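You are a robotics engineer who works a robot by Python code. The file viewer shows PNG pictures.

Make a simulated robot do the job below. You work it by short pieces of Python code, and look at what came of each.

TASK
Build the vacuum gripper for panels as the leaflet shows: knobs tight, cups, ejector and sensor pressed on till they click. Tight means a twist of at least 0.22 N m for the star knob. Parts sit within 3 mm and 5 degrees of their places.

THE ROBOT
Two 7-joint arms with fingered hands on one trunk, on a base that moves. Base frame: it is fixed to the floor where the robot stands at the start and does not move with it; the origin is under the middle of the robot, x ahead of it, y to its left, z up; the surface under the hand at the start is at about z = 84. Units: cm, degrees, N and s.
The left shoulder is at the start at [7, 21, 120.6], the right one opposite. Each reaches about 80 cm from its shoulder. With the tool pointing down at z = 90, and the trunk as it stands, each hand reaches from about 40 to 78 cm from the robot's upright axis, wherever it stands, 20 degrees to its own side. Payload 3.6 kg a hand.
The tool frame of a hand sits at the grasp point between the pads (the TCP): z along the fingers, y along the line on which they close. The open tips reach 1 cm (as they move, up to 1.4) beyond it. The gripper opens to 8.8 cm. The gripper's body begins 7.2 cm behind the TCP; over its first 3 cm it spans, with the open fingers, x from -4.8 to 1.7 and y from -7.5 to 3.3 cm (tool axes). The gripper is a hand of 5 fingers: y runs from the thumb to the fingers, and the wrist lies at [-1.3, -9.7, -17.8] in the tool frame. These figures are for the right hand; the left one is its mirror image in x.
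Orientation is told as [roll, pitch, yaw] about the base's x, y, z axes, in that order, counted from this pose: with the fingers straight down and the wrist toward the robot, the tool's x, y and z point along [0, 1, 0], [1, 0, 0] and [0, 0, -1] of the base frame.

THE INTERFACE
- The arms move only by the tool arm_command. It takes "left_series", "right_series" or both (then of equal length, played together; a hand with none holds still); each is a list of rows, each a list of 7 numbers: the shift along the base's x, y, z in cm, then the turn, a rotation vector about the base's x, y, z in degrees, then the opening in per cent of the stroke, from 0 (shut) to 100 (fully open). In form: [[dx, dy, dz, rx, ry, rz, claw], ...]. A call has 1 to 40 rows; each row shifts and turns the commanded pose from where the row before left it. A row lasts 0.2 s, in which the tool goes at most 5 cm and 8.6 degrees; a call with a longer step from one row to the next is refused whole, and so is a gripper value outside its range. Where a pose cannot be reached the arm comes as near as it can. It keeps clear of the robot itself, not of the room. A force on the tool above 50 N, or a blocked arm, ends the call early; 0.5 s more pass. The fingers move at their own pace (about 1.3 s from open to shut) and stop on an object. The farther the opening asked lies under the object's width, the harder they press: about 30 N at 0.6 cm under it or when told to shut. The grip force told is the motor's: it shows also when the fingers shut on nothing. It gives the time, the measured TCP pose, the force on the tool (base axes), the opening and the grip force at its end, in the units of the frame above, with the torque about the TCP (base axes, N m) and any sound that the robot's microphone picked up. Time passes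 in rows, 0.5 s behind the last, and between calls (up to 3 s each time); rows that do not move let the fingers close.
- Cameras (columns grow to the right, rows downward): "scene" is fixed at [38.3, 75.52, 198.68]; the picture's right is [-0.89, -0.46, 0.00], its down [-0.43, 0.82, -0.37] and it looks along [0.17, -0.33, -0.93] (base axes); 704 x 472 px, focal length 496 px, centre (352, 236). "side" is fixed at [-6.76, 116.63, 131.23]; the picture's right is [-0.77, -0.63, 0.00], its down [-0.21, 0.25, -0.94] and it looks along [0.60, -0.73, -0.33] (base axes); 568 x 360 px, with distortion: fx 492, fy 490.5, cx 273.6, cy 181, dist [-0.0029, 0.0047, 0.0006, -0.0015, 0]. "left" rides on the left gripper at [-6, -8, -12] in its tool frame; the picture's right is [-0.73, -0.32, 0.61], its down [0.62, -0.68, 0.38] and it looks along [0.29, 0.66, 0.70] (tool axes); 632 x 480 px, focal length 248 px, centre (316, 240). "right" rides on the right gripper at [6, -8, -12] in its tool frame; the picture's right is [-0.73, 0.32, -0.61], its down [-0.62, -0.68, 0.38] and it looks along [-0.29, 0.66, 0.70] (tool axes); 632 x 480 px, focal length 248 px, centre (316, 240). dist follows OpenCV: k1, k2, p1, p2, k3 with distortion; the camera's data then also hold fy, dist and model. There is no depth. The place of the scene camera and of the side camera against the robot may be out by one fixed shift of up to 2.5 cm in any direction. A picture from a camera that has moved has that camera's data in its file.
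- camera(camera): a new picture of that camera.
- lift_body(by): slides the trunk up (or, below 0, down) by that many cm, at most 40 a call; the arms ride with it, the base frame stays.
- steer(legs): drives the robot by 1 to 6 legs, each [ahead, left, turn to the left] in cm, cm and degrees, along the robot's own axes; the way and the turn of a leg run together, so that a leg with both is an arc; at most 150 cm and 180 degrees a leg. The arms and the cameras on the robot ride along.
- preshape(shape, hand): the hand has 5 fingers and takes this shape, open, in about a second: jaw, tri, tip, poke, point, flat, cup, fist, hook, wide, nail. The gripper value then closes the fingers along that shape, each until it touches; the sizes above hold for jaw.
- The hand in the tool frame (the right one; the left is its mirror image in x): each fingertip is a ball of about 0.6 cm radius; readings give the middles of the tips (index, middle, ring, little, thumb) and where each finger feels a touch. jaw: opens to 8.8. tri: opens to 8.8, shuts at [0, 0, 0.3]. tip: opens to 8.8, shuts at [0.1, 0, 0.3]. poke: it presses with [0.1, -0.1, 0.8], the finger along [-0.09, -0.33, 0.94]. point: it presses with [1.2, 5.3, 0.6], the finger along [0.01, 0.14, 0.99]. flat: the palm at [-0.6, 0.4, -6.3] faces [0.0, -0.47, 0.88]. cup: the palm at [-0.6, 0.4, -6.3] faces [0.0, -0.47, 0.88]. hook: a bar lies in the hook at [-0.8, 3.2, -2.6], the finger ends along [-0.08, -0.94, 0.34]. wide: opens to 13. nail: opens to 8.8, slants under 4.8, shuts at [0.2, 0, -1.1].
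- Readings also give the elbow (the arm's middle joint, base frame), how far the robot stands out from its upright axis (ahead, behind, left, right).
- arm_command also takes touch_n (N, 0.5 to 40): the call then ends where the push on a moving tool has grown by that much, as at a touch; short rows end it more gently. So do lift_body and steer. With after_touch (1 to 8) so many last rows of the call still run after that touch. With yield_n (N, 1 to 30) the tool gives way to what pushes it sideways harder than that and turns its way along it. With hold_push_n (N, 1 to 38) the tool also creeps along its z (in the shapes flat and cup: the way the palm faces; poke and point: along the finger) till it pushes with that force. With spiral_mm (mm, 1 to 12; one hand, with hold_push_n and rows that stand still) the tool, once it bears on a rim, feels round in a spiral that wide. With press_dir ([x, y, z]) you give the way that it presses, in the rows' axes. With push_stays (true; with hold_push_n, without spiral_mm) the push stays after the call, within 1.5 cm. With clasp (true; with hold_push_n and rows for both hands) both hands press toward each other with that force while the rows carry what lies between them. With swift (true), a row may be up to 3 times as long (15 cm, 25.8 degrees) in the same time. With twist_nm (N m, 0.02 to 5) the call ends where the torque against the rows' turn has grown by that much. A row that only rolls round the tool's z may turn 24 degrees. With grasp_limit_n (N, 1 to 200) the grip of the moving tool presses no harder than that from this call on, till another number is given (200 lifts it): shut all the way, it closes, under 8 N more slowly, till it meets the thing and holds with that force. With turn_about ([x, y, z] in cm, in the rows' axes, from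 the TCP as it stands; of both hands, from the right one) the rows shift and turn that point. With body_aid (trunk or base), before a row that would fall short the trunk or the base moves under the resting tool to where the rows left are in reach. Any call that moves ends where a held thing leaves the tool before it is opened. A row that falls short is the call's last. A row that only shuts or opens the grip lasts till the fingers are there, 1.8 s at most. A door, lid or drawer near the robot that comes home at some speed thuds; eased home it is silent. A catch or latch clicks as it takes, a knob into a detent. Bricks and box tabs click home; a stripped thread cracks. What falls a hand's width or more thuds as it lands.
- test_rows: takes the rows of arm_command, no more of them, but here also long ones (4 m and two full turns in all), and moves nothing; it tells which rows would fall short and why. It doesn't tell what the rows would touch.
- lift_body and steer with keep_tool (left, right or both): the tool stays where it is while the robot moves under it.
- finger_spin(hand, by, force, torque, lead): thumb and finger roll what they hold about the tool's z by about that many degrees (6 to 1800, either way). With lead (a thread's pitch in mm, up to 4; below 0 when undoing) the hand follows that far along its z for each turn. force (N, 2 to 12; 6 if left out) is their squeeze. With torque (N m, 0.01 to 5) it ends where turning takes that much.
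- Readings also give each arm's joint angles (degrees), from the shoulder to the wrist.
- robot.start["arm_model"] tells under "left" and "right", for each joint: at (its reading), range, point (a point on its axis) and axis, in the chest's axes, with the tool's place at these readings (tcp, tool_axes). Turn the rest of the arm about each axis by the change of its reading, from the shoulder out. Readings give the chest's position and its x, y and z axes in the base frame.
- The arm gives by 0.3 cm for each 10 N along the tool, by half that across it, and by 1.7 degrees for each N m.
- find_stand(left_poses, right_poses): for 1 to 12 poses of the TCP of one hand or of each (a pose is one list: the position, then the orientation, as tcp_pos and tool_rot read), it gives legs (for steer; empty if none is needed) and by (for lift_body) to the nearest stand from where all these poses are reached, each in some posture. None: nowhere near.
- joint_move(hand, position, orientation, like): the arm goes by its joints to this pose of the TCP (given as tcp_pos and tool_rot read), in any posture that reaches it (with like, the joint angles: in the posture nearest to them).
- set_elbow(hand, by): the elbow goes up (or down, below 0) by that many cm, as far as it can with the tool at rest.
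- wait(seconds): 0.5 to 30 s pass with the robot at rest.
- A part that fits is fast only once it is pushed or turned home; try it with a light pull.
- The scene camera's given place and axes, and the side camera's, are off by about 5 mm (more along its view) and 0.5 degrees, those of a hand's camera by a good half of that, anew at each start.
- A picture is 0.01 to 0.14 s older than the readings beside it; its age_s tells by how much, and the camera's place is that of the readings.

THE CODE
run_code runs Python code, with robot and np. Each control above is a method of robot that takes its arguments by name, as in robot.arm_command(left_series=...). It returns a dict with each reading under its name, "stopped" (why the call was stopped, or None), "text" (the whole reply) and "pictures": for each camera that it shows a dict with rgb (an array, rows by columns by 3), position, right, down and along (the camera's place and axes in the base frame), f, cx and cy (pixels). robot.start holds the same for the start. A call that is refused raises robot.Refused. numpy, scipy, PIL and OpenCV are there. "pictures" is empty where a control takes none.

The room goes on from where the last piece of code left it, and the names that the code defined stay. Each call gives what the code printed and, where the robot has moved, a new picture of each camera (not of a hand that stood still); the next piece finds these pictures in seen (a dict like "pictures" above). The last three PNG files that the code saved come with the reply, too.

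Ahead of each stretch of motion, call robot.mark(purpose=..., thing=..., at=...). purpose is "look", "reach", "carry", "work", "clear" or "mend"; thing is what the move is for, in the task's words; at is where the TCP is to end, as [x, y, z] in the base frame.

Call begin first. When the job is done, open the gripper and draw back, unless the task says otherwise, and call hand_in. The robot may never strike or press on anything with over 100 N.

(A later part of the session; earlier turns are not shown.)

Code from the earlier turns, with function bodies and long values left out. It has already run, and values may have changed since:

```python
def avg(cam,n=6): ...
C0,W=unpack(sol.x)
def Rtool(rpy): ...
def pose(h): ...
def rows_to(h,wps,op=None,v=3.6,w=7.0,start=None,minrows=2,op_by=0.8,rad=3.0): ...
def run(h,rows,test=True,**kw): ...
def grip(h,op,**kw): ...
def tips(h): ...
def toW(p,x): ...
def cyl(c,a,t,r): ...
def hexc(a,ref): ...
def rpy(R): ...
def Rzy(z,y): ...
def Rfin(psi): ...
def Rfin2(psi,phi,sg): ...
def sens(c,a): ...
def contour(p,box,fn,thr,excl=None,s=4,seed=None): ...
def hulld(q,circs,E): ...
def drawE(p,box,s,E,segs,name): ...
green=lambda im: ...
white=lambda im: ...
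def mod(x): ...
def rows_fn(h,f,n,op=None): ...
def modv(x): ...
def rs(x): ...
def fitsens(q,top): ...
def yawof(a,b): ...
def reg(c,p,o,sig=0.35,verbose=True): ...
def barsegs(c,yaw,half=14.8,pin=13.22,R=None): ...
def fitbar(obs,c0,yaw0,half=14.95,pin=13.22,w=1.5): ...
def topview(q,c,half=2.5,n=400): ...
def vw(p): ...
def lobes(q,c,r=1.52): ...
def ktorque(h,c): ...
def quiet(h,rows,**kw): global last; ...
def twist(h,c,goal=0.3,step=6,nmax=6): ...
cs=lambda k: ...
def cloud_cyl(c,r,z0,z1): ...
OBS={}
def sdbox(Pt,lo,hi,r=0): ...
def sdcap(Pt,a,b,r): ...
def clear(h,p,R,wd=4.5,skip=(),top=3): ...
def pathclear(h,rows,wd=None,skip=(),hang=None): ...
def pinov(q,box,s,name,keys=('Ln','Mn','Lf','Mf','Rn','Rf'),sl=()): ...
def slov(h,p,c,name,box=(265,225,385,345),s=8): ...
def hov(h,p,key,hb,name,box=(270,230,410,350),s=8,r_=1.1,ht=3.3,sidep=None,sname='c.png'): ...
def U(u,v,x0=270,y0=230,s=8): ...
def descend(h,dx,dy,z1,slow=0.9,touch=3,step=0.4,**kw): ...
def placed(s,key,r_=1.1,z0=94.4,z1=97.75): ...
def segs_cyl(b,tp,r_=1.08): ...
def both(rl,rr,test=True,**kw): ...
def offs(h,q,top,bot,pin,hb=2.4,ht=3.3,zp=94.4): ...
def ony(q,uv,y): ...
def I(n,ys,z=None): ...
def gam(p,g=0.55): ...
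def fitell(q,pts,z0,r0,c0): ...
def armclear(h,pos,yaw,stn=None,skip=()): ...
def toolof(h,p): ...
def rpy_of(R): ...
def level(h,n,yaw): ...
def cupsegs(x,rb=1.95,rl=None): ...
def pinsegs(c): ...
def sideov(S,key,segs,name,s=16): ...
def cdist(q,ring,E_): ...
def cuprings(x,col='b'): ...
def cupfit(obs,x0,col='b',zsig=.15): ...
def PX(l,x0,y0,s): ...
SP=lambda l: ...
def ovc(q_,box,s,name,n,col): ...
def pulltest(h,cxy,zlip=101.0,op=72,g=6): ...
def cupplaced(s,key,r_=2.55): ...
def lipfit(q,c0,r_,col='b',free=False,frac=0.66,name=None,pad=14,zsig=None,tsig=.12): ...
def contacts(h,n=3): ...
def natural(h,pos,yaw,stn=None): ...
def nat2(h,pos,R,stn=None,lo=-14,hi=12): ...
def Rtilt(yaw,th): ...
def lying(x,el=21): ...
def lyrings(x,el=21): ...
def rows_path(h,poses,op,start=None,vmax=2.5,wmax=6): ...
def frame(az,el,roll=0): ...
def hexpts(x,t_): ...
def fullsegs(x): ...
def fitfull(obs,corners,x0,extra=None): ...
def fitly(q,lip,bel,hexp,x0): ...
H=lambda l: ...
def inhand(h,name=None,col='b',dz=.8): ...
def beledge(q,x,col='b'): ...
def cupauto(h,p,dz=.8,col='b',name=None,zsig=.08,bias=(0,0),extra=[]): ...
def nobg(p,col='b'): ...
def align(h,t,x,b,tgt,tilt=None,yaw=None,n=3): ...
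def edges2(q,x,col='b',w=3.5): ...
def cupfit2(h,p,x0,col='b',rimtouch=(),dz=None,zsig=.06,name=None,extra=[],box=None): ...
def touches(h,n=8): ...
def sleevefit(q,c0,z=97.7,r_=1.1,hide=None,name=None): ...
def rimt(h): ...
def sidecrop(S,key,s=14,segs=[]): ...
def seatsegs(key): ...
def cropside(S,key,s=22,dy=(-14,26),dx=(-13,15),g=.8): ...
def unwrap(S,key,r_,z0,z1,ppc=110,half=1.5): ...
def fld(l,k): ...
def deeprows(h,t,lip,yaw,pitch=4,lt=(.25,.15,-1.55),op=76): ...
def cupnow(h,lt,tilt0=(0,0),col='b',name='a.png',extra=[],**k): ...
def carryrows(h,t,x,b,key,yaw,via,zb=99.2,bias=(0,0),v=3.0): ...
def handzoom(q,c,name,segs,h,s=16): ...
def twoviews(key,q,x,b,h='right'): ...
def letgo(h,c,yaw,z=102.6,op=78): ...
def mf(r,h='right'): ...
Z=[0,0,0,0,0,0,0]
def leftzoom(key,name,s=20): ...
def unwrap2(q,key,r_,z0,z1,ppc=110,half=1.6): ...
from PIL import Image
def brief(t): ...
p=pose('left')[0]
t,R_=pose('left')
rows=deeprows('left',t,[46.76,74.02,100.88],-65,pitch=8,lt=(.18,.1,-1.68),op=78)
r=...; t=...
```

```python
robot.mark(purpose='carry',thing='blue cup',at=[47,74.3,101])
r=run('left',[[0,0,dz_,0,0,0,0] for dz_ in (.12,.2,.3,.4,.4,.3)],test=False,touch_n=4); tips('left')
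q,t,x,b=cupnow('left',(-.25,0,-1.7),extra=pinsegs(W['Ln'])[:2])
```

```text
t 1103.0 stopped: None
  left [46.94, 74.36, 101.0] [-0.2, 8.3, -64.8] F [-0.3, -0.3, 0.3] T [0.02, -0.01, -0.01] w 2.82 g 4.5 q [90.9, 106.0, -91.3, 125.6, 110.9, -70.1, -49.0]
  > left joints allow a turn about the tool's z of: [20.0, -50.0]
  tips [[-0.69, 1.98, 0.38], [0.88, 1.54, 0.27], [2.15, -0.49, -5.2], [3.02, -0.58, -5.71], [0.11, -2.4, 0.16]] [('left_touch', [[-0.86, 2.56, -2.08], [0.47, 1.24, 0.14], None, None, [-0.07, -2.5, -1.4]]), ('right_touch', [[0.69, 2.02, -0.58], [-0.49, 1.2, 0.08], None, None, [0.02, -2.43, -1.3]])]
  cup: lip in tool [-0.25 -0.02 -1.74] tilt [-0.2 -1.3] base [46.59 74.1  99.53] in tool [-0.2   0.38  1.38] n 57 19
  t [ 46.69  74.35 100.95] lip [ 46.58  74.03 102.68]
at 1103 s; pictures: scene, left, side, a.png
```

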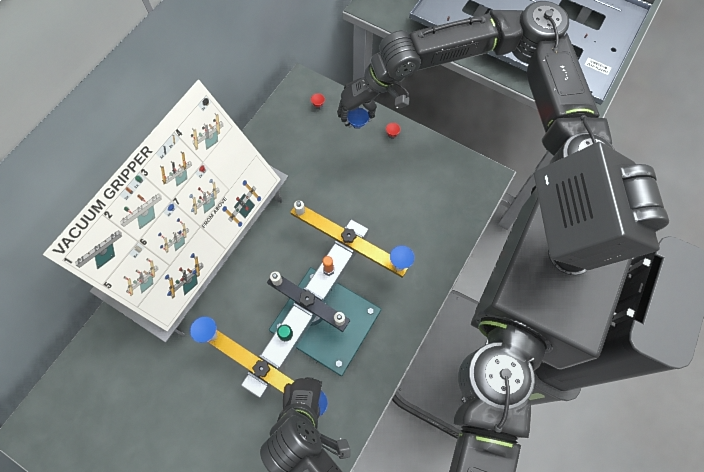

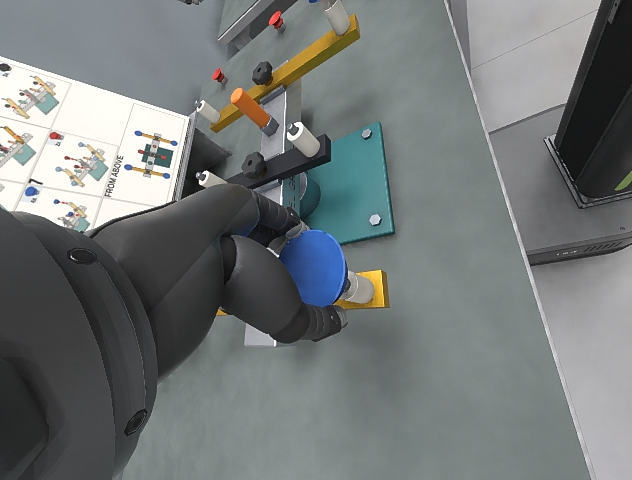

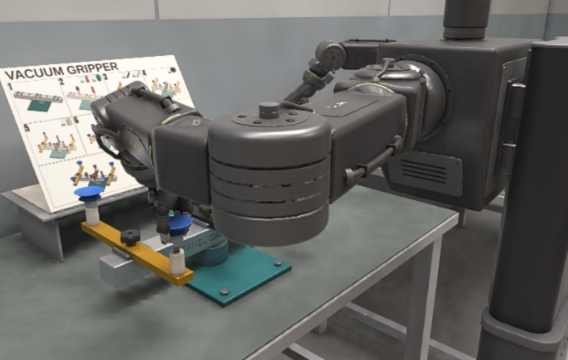

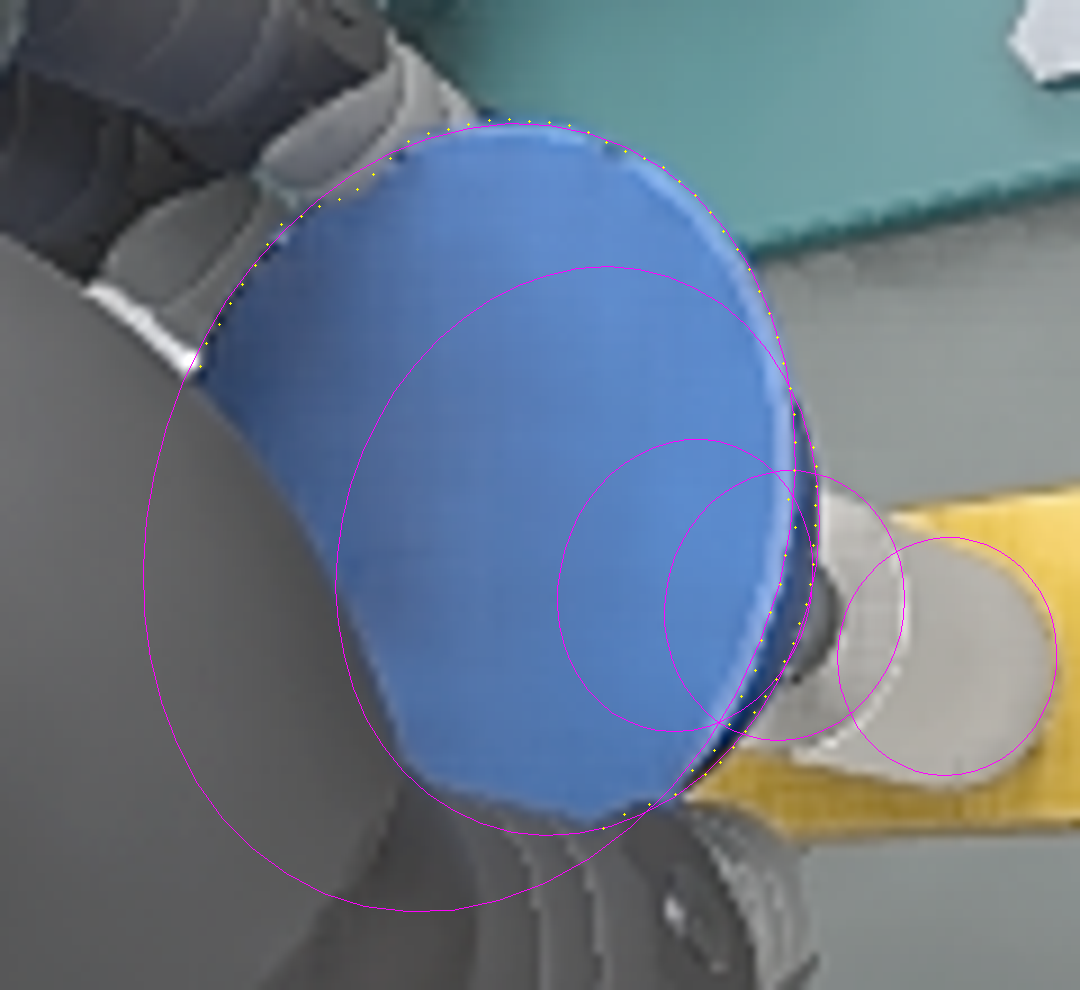

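```python
OBS['Ln']=OBS['Ln'][OBS['Ln'][:,2]<98.6]
p=pose('left')[0]
rows=carryrows('left',t,x,b,'Rf',-65,via=[((p[0],p[1],104.5),0.05),((60,55,105),.6)],zb=99.1)
print(len(rows),pathclear('left',rows,wd=4.5,skip=('Rf','Ln'),hang=(1.5,1.3)))
robot.mark(purpose='carry',thing='blue cup',at=[71.2,38.5,100.5])
r=run('left',rows); tips('left')
q,t,x,b=cupnow('left',(-.25,0,-1.7),extra=pinsegs(W['Rf'])[:2])
S=avg('side',12); sideov(S,'Rf',pinsegs(W['Rf'])+cuprings(x),'b.png')
```

```text
e [ -0.9   7.2 -65. ] tg [ 71.26  38.61 100.52] (32, array([ 104.,   23., -114.,   83.,  115.,  -45.,  -15.]), array([ 51.,  67., 127.]))
20 [(3.8, 'held-barR'), (4.5, 'held-ej'), (4.7, 'ej'), (4.8, 'barR')]
t 1108.4 stopped: None
  left [71.15, 38.54, 100.43] [-0.7, 7.0, -65.0] F [-0.2, 0.2, -0.2] T [0.0, -0.02, -0.02] w 2.76 g 4.0 q [89.9, 26.5, -92.0, 83.8, 95.1, -58.2, -8.9]
  > left joints allow a turn about the tool's z of: [40.0, -130.0]
  tips [[-0.7, 2.0, 0.39], [0.84, 1.35, 0.3], [2.12, -0.45, -5.37], [2.98, -0.46, -5.84], [0.09, -2.49, 0.28]] [('left_touch', [[-0.8, 2.39, -2.04], [0.51, 1.29, -0.01], None, None, [-0.13, -2.55, -1.36]]), ('right_touch', [[0.7, 2.07, -0.6], [-0.47, 1.27, 0.12], None, None, [-0.01, -2.53, -1.36]])]
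  cup: lip in tool [-0.26 -0.03 -1.75] tilt [1.  1.4] base [70.74 38.22 99.09] in tool [-0.31  0.41  1.37] n 56 20
  t [ 70.93  38.57 100.49] lip [ 70.79  38.3  102.23]
at 1108 s; pictures: scene, left, side, a.png, b.png
```

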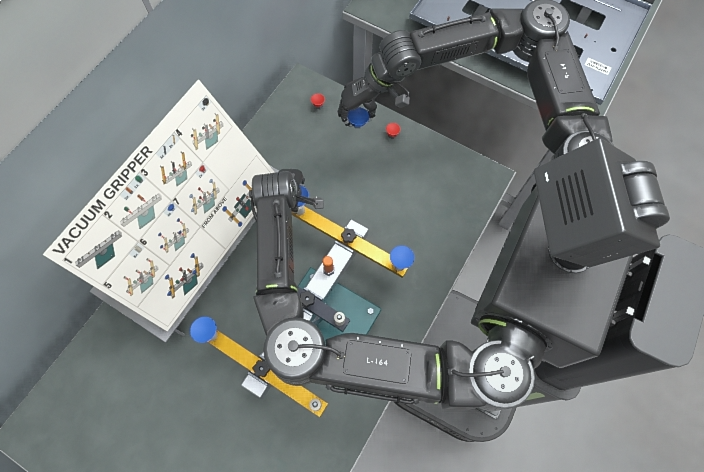

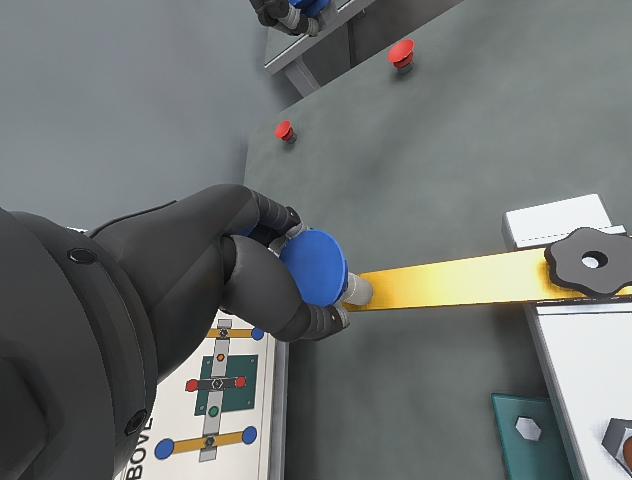

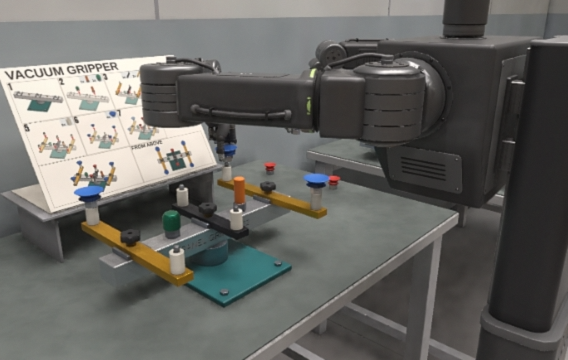

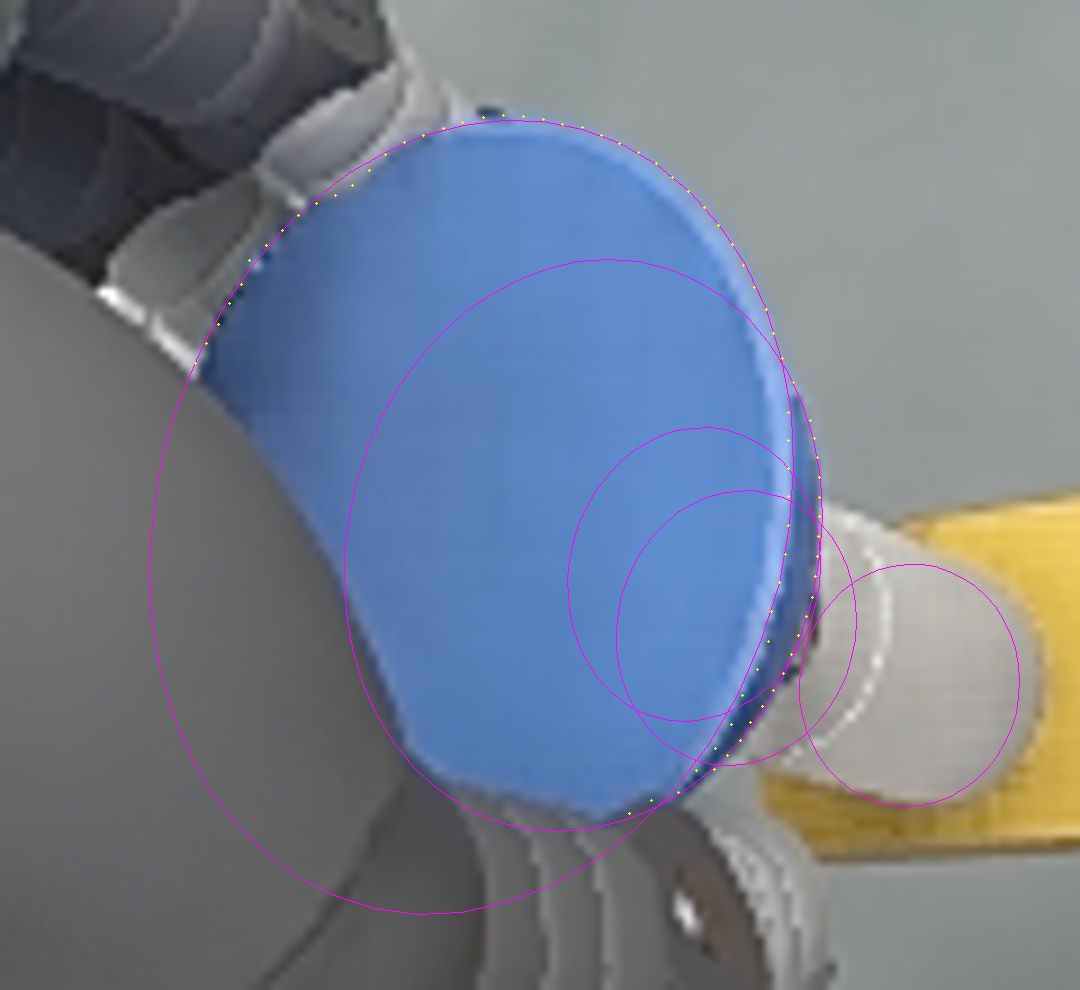

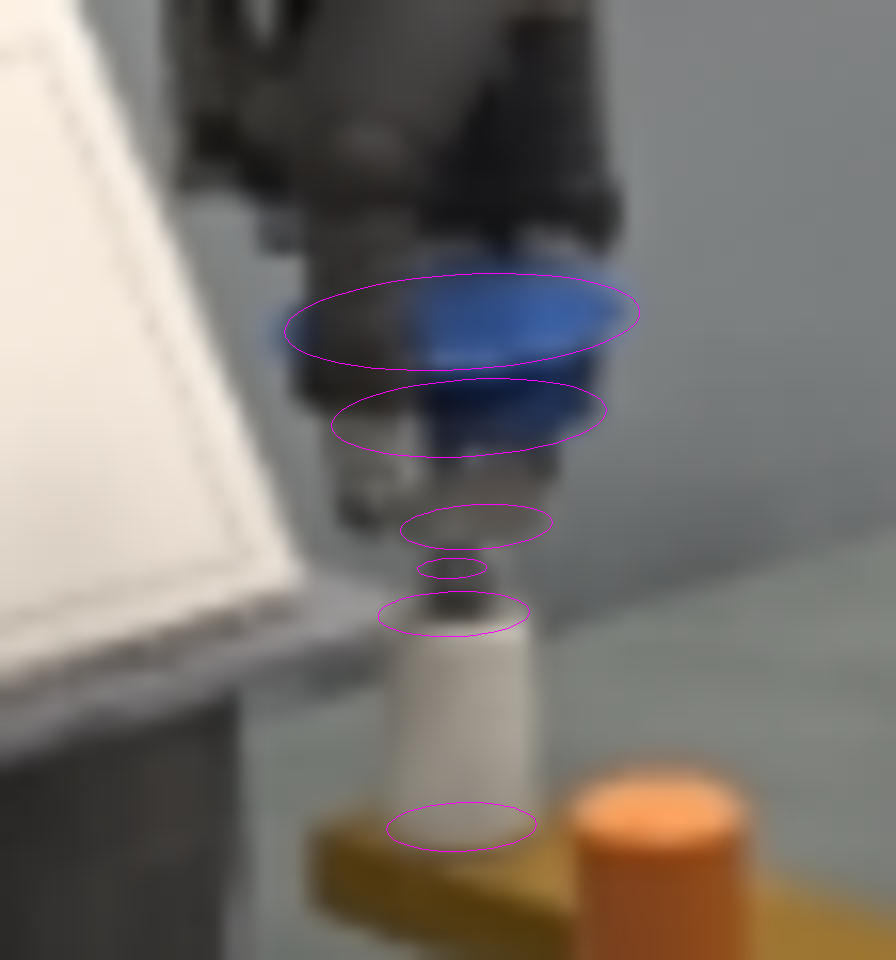

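```python
c_=np.array([70.9,38.27])
handzoom(q,c_,'a.png',pinsegs(c_)[:2]+[cuprings(x)[2],cyl(np.r_[c_,97.7],[0,0,1],0,.55)],'left')
```

```text
at 1108 s; pictures: a.png
```

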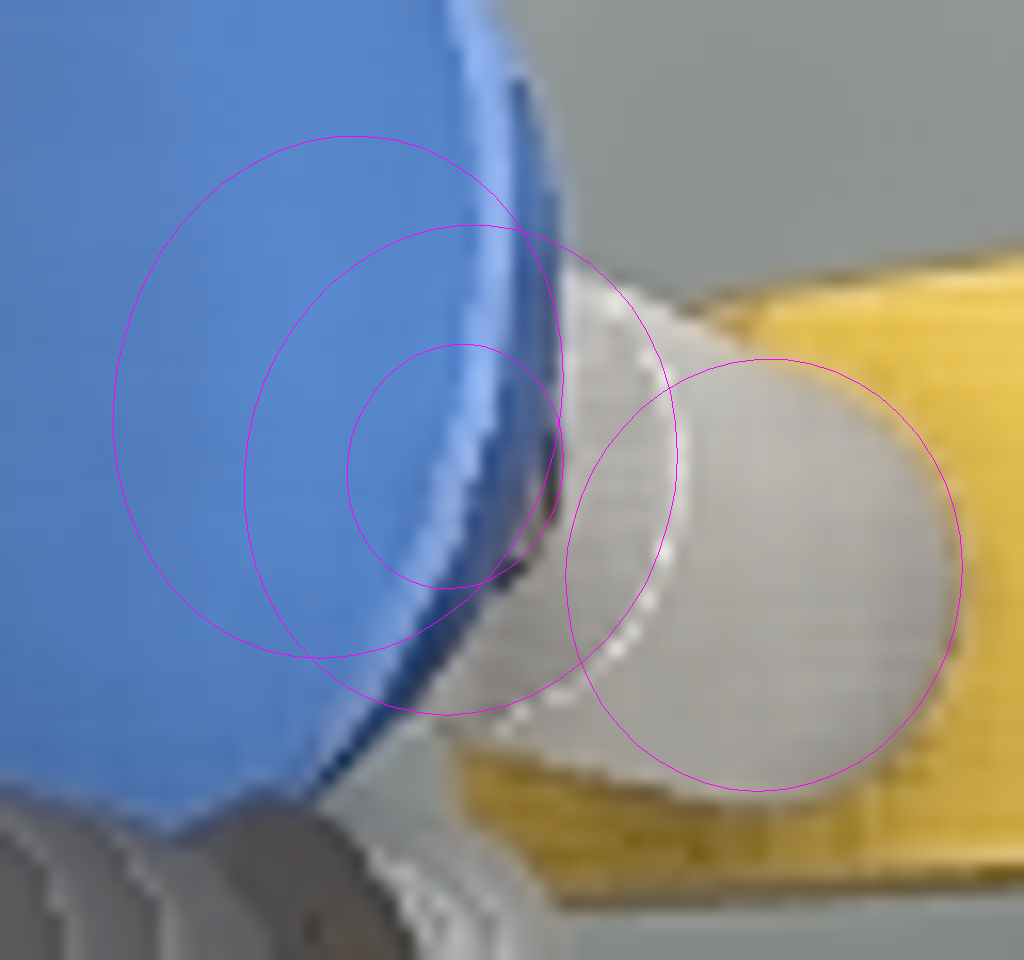

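```python
c_=np.array([70.89,38.35])
rows=align('left',t,x,b,np.r_[c_,98.78],tilt=(0.5,0.7))
robot.mark(purpose='carry',thing='blue cup',at=[71.2,38.6,99.4])
r=run('left',rows,test=False,touch_n=3); tips('left')
q,t,x,b=cupnow('left',(-.25,0,-1.72),extra=pinsegs(c_)[:2],name=None)
handzoom(q,c_,'a.png',pinsegs(b)[:2]+[cuprings(x)[2]],'left')
S=avg('side',12); sideov(S,'Rf',[],'b.png')
```

```text
shift [ 0.14  0.11 -0.3 ] turn [ 0.7 -0.5  0. ]
t 1109.3 stopped: None
  left [71.15, 38.58, 100.15] [-0.3, 7.1, -65.1] F [0.3, 0.7, -0.7] T [0.03, -0.01, -0.02] w 2.85 g 4.6 q [89.7, 26.6, -92.2, 83.9, 94.5, -58.0, -8.8]
  > left joints allow a turn about the tool's z of: [50.0, -130.0]
  tips [[-0.75, 1.92, 0.34], [0.81, 1.39, 0.35], [2.15, -0.38, -5.38], [2.98, -0.46, -5.84], [0.06, -2.39, 0.2]] [('left_touch', [[-0.58, 1.86, -0.36], [0.32, 1.37, 0.09], None, None, [-0.06, -2.69, -1.42]]), ('right_touch', [[0.66, 1.93, -0.62], [-0.46, 1.33, 0.13], None, None, [-0.06, -2.44, -1.3]])]
  cup: lip in tool [-0.21 -0.03 -1.79] tilt [2.7 1.5] base [70.91 38.44 98.86] in tool [-0.37  0.38  1.33] n 57 23
  t [ 71.16  38.79 100.23] lip [ 71.06  38.52 102.01]
at 1109 s; pictures: scene, side, a.png, b.png
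```

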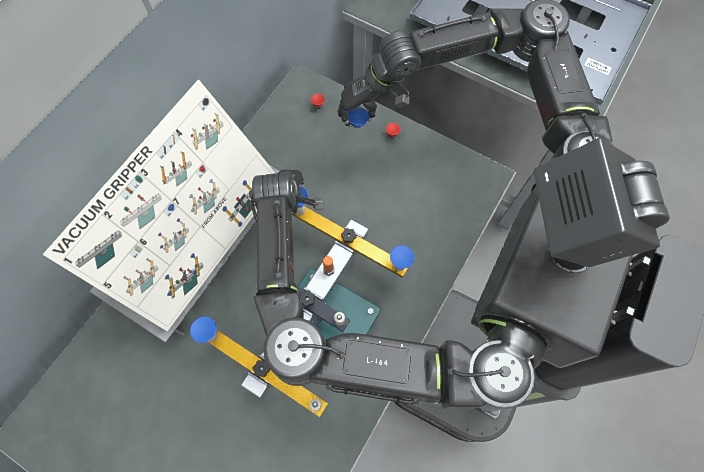

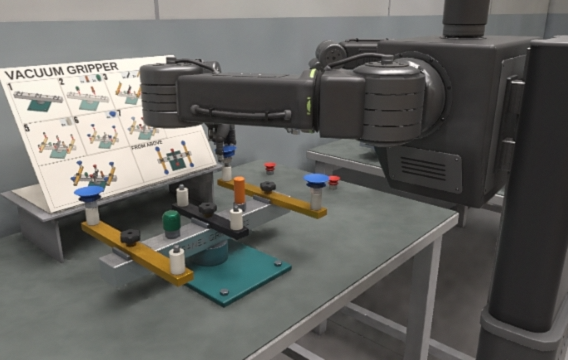

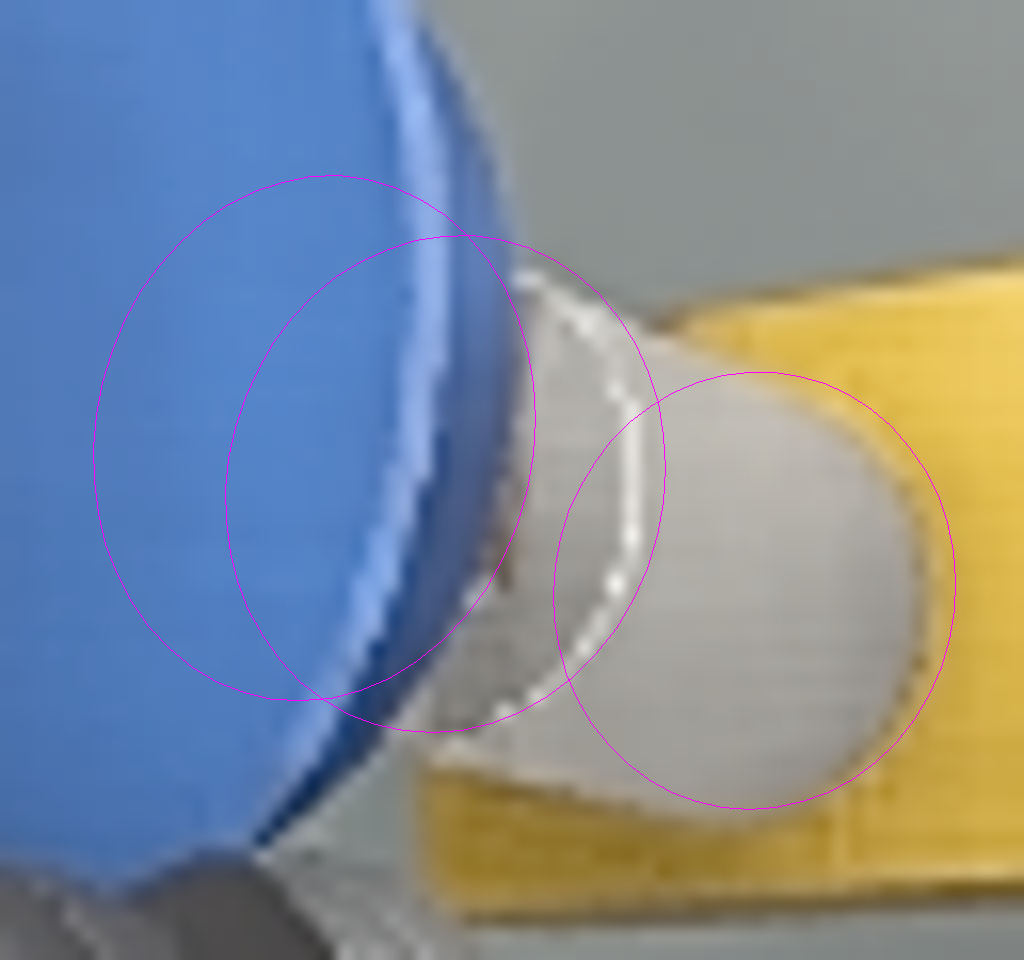

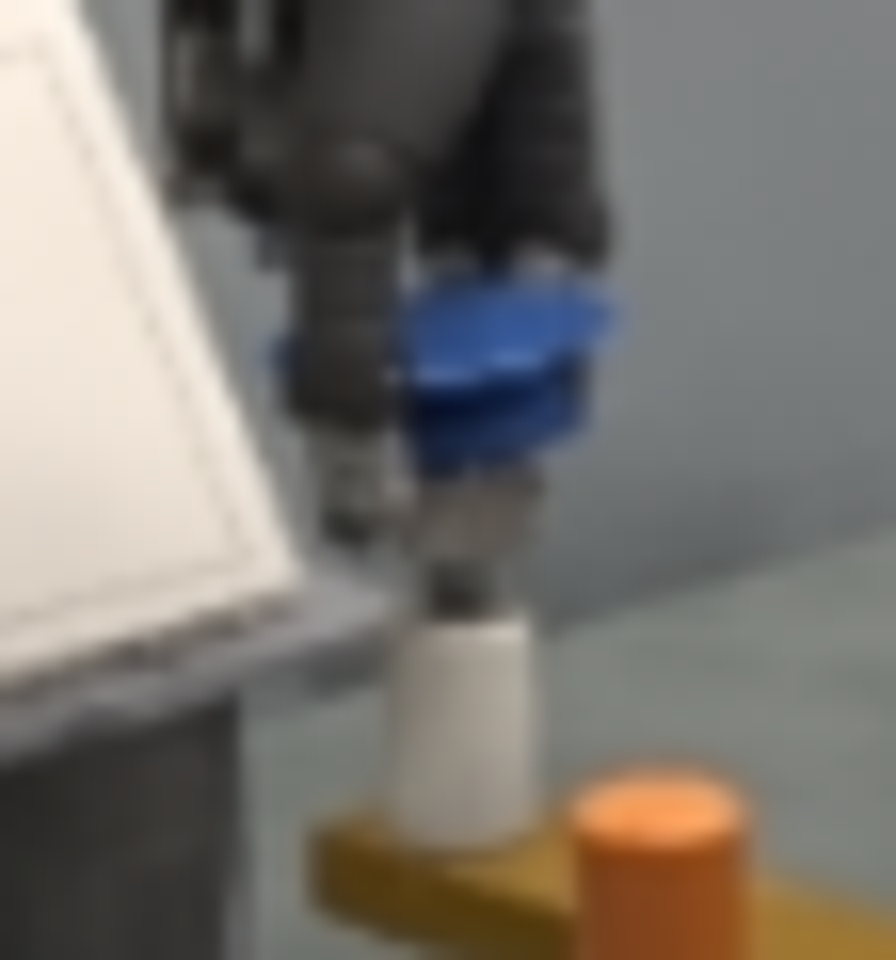

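```python
rows=align('left',t,x,b,b+[.12,.04,-.1],tilt=(2.7,1.2),n=2)+[[0,0,-.12,0,0,0,0]]*6
robot.mark(purpose='carry',thing='blue cup',at=[71.15,38.6,99.4])
r=run('left',rows,test=False,touch_n=3); tips('left')
q,t,x,b=cupnow('left',(-.25,0,-1.75),name=None)
handzoom(q,c_,'a.png',pinsegs(b)[:2]+[cuprings(x)[2]],'left')
S=avg('side',12); sideov(S,'Rf',[],'b.png')
```

```text
shift [ 0.06  0.01 -0.08] turn [ 1.2 -2.7  0. ]
t 1111.3 stopped: None
  left [71.41, 38.67, 99.42] [2.7, 7.3, -64.5] F [-0.2, 0.1, 0.0] T [-0.01, 0.0, -0.03] w 2.78 g 4.7 q [89.7, 26.6, -93.6, 85.7, 90.5, -56.5, -6.6]
  > left joints allow a turn about the tool's z of: [50.0, -130.0]
  tips [[-0.75, 1.92, 0.34], [0.81, 1.39, 0.35], [2.15, -0.38, -5.38], [2.98, -0.46, -5.84], [0.01, -2.37, 0.27]] [('left_touch', [[-0.71, 1.94, -0.39], [0.45, 1.41, -0.01], None, None, [-0.12, -2.64, -1.49]]), ('right_touch', [[0.8, 1.95, -0.68], [-0.53, 1.29, 0.05], None, None, [-0.04, -2.55, -1.24]])]
  cup: lip in tool [-0.25 -0.09 -1.85] tilt [-0.1 -0.1] base [71.08 38.3  98.03] in tool [-0.39  0.32  1.27] n 56 23
  t [71.31 38.57 99.35] lip [ 71.08  38.29 101.18]
at 1111 s; pictures: scene, left, side, a.png, b.png
```

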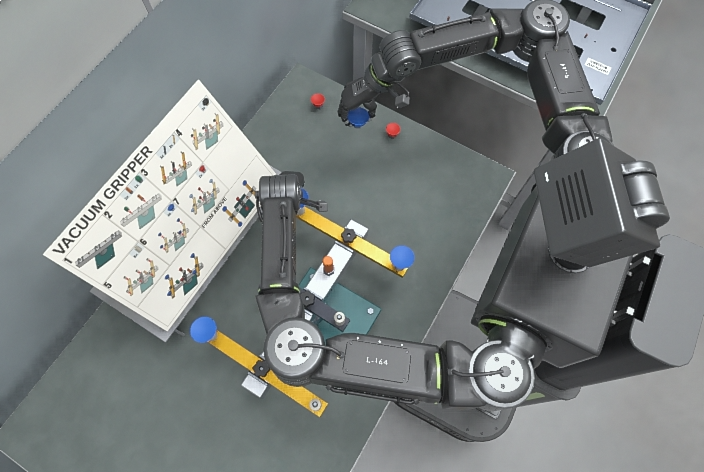

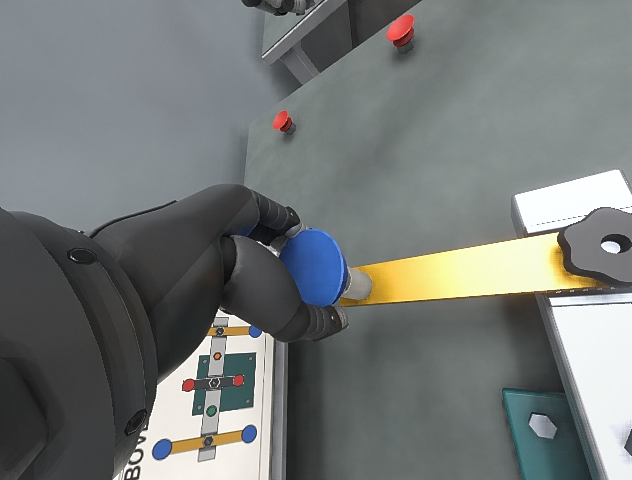

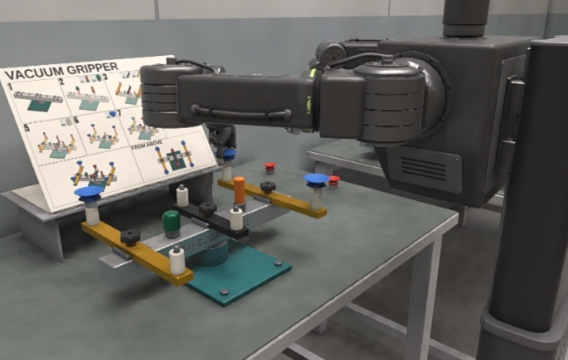

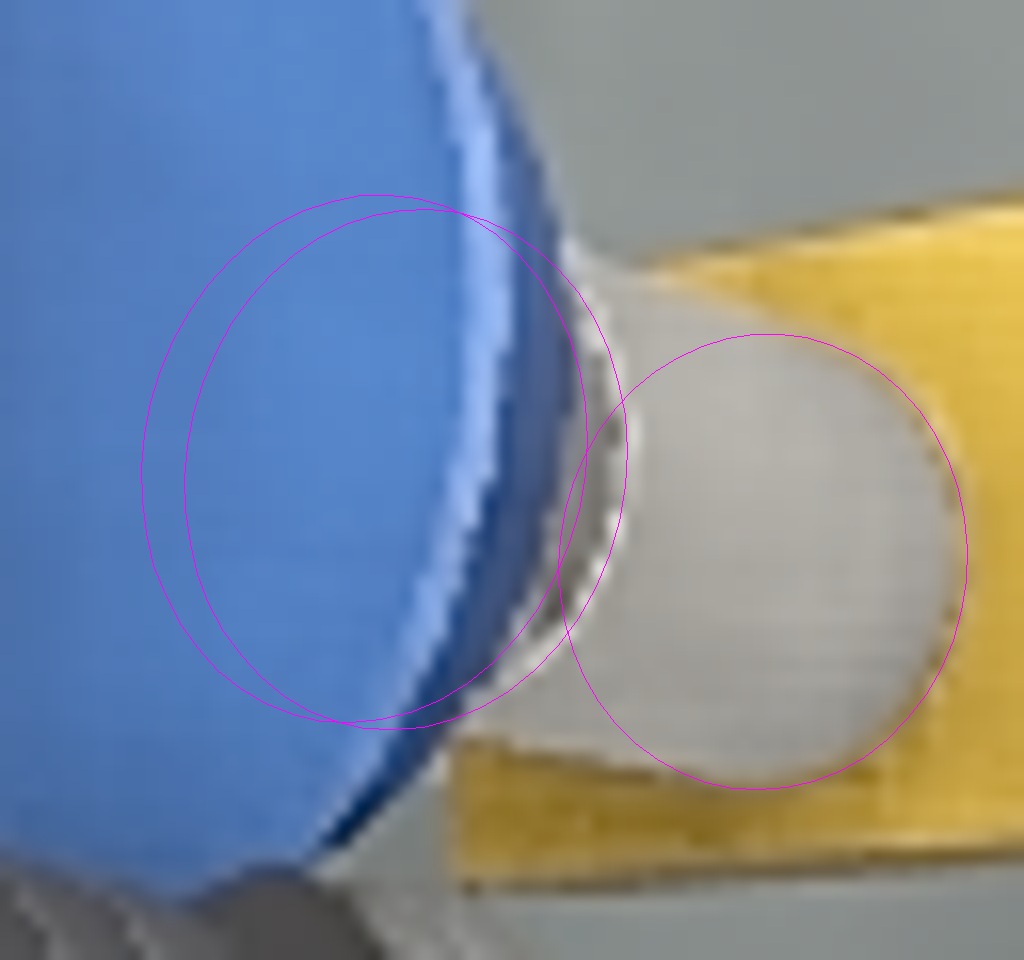

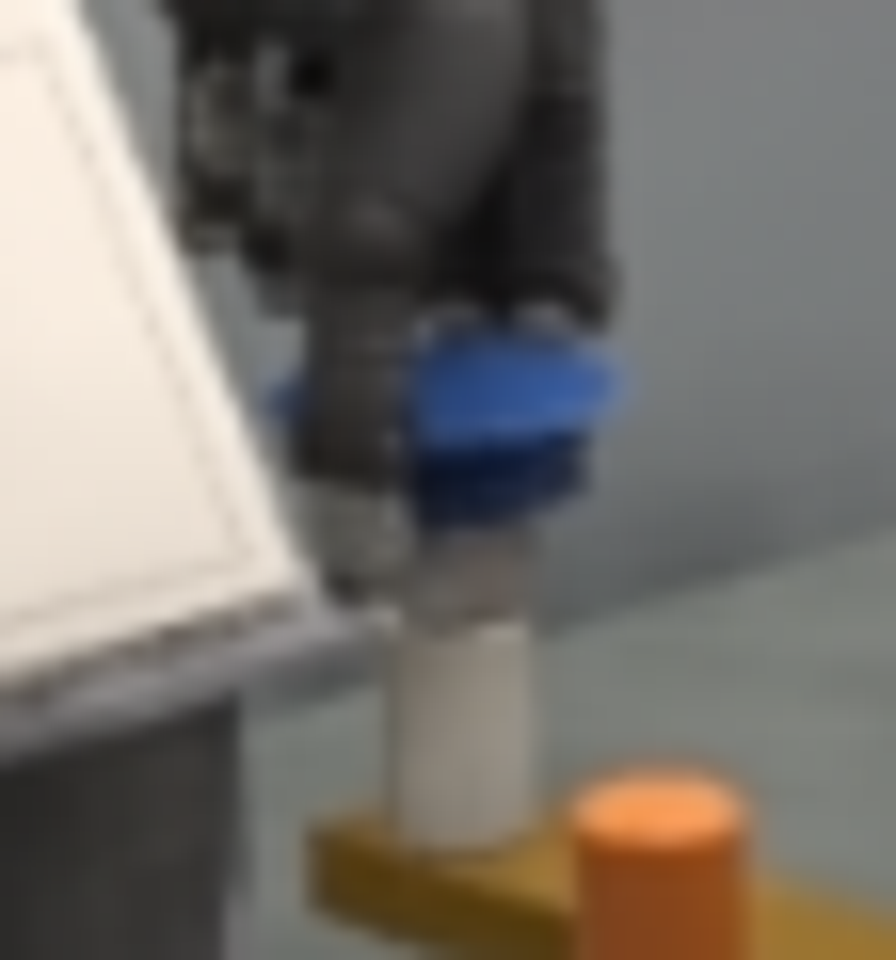

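```python
r=letgo('left',[71.12,38.3],-65)
S=avg('side',16); sideov(S,'Rf',[],'b.png')
ims=[unwrap(S,k,1.1,96.0,101.5) for k in ('Rf','Rn','Lf')]
wd=sum(i.width for i in ims); o=Image.new('RGB',(wd,ims[0].height)); xx=0
for i in ims: o.paste(i,(xx,0)); xx+=i.width
o.save('c.png')
t,R_=pose('left')
q,t,x,b=cupnow('left',R_.T@(np.array([71.1,38.3,101.0])-t),dz=101-t[2],zsig=.3,extra=pinsegs(W['Rf'])[:2])
```

```text
t 1114.4 stopped: None
  left [71.4, 38.66, 99.42] [2.7, 7.3, -64.5] F [0.6, -0.4, -0.2] T [-0.03, -0.03, -0.03] w 6.95 g 0.0 q [89.7, 26.6, -93.6, 85.7, 90.5, -56.5, -6.7]
  > left joints allow a turn about the tool's z of: [50.0, -130.0]
t 1116.5 stopped: None
  left [71.0, 38.26, 102.39] [0.3, 0.1, -65.1] F [0.6, 0.3, -0.8] T [-0.03, 0.0, 0.0] w 6.95 g 0.0 q [89.0, 30.6, -89.0, 89.1, 93.5, -53.7, -8.0]
  > left joints allow a turn about the tool's z of: [50.0, -140.0]
  cup: lip in tool [0.07 0.17 1.59] tilt [-1.3  2. ] base [71.14 38.24 97.76] in tool [0.07 0.31 4.73] n 83 14
  t [ 70.92  38.47 102.49] lip [ 71.07  38.35 100.91]
at 1116 s; pictures: scene, left, side, b.png, c.png, a.png
```

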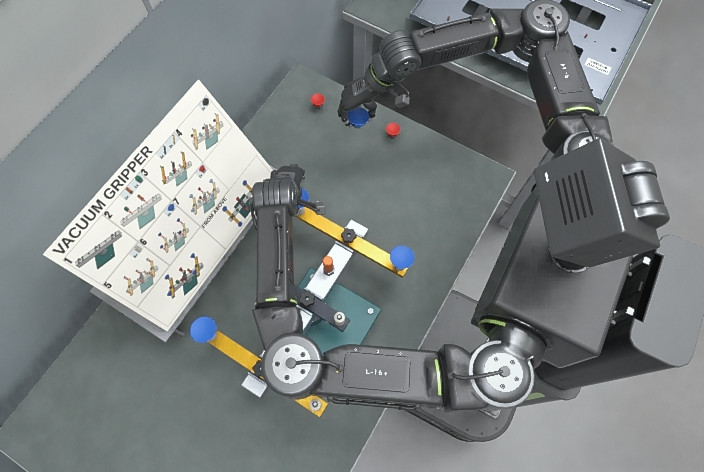

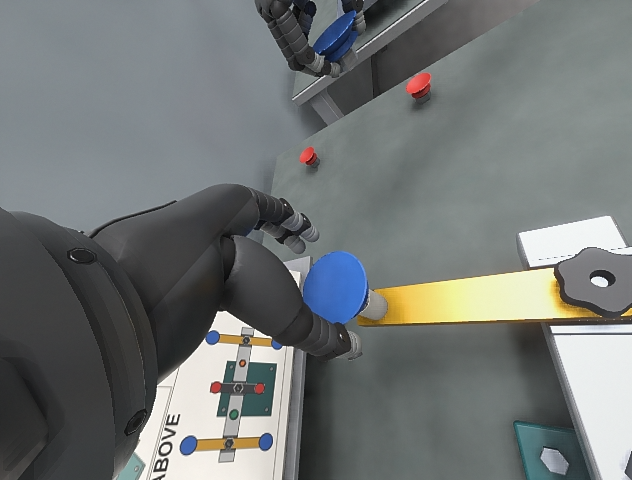

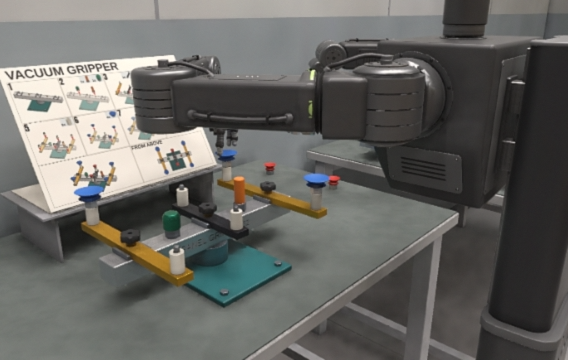

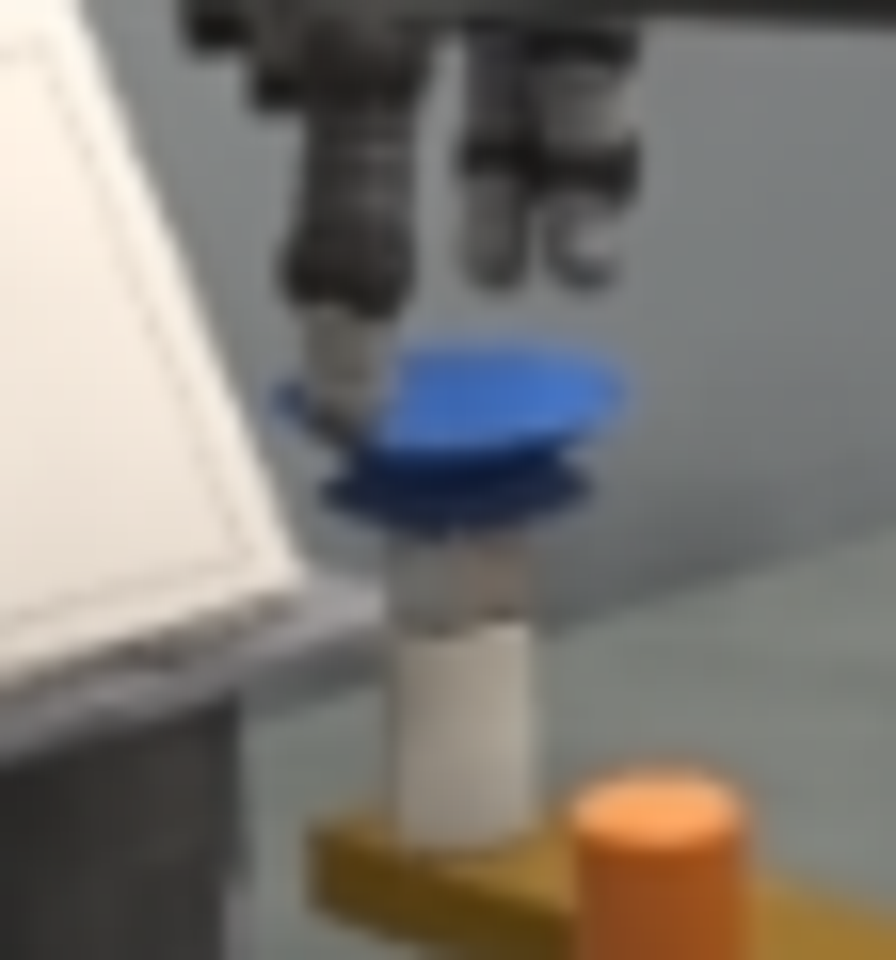

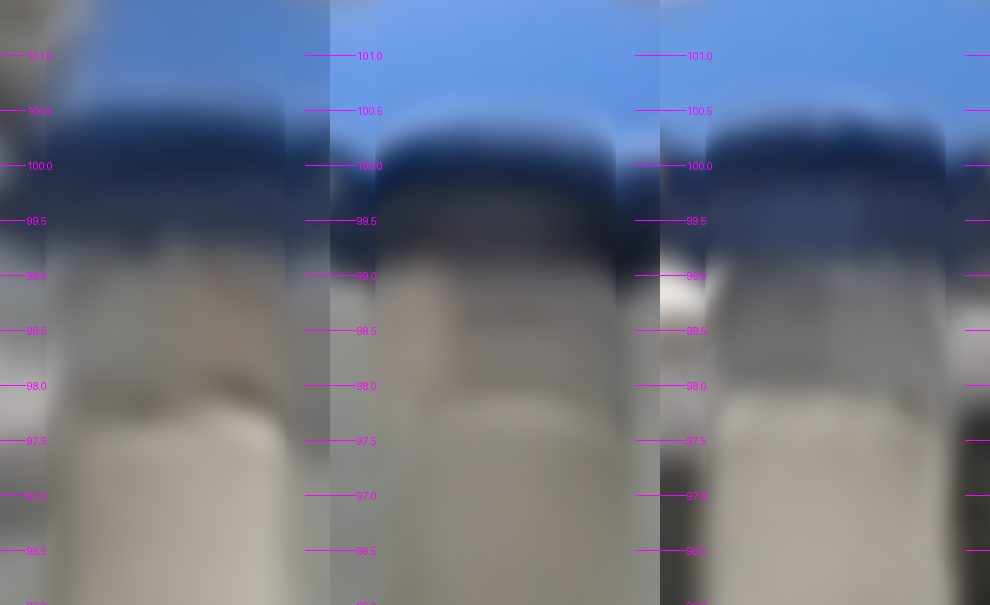

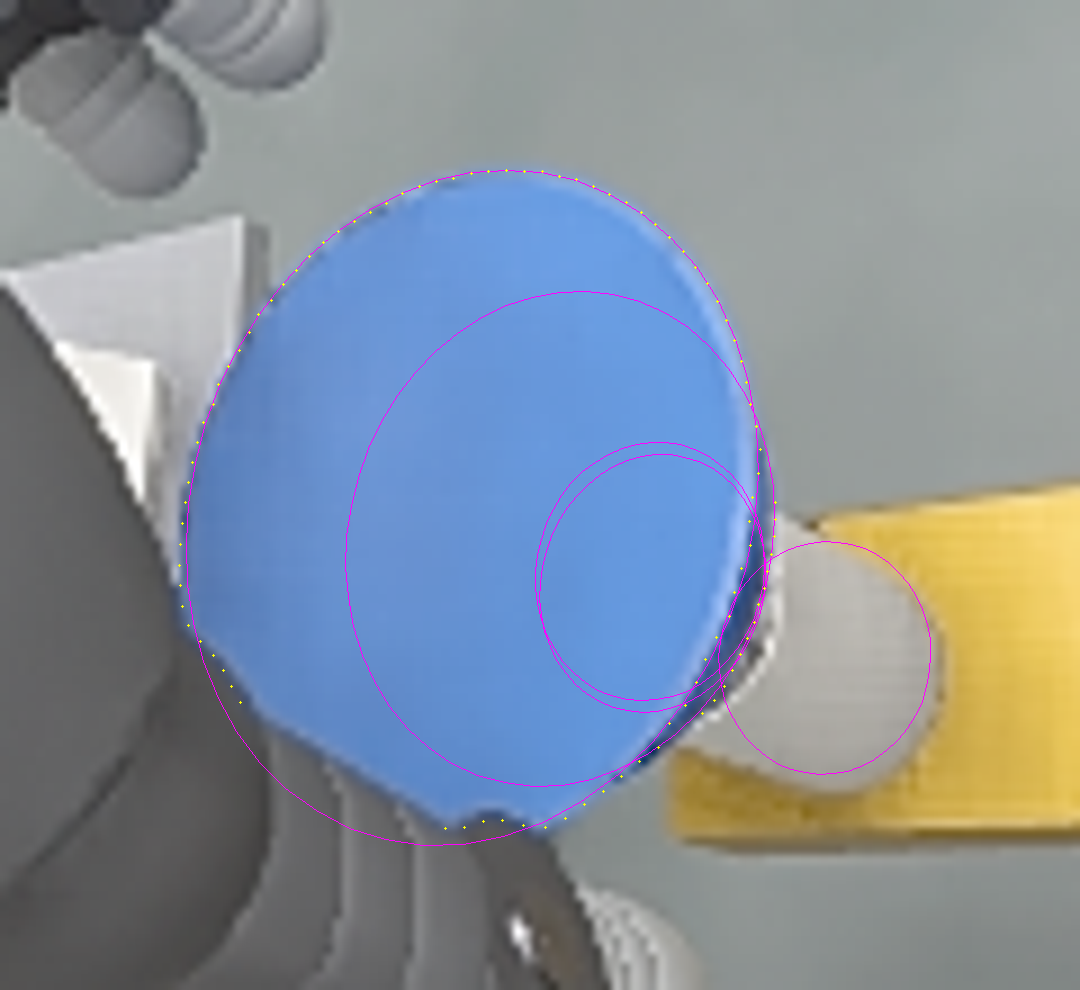

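```python
robot.mark(purpose='work',thing='blue cup',at=[71.1,38.3,101.7])
r=grip('left',0,grasp_limit_n=12)
rows=[[.06,-.03,-.25,0,0,0,0],[.05,-.03,-.25,0,0,0,0]]+[[0,0,-.12,0,0,0,0]]*14
r=run('left',rows,test=False,touch_n=14)
```

```text
t 1119.7 stopped: None
  left [71.01, 38.23, 102.41] [0.3, 0.1, -65.1] F [0.7, 0.0, 0.2] T [0.0, 0.0, -0.02] w 0.0 g 11.9 q [89.0, 30.5, -89.0, 89.1, 93.5, -53.7, -7.9]
  > left joints allow a turn about the tool's z of: [50.0, -140.0]
t 1122.5 stopped: stopped in row 12 (left hand): the force on the tool changed by as much as was asked; the commanded pose now lies on the row's line, as far along as the tool got
  left [71.25, 38.16, 101.95] [0.2, -0.2, -65.0] F [0.1, 0.0, 3.5] T [-0.03, 0.0, 0.0] w 0.0 g 12.1 q [87.9, 30.5, -88.7, 88.7, 93.0, -53.0, -8.4]
  > left joints allow a turn about the tool's z of: [50.0, -140.0]
  > heard: snap
  > stopped in row 12 (left hand): the force on the tool changed by as much as was asked; the commanded pose now lies on the row's line, as far along as the tool got
at 1123 s; pictures: scene, left, side
```

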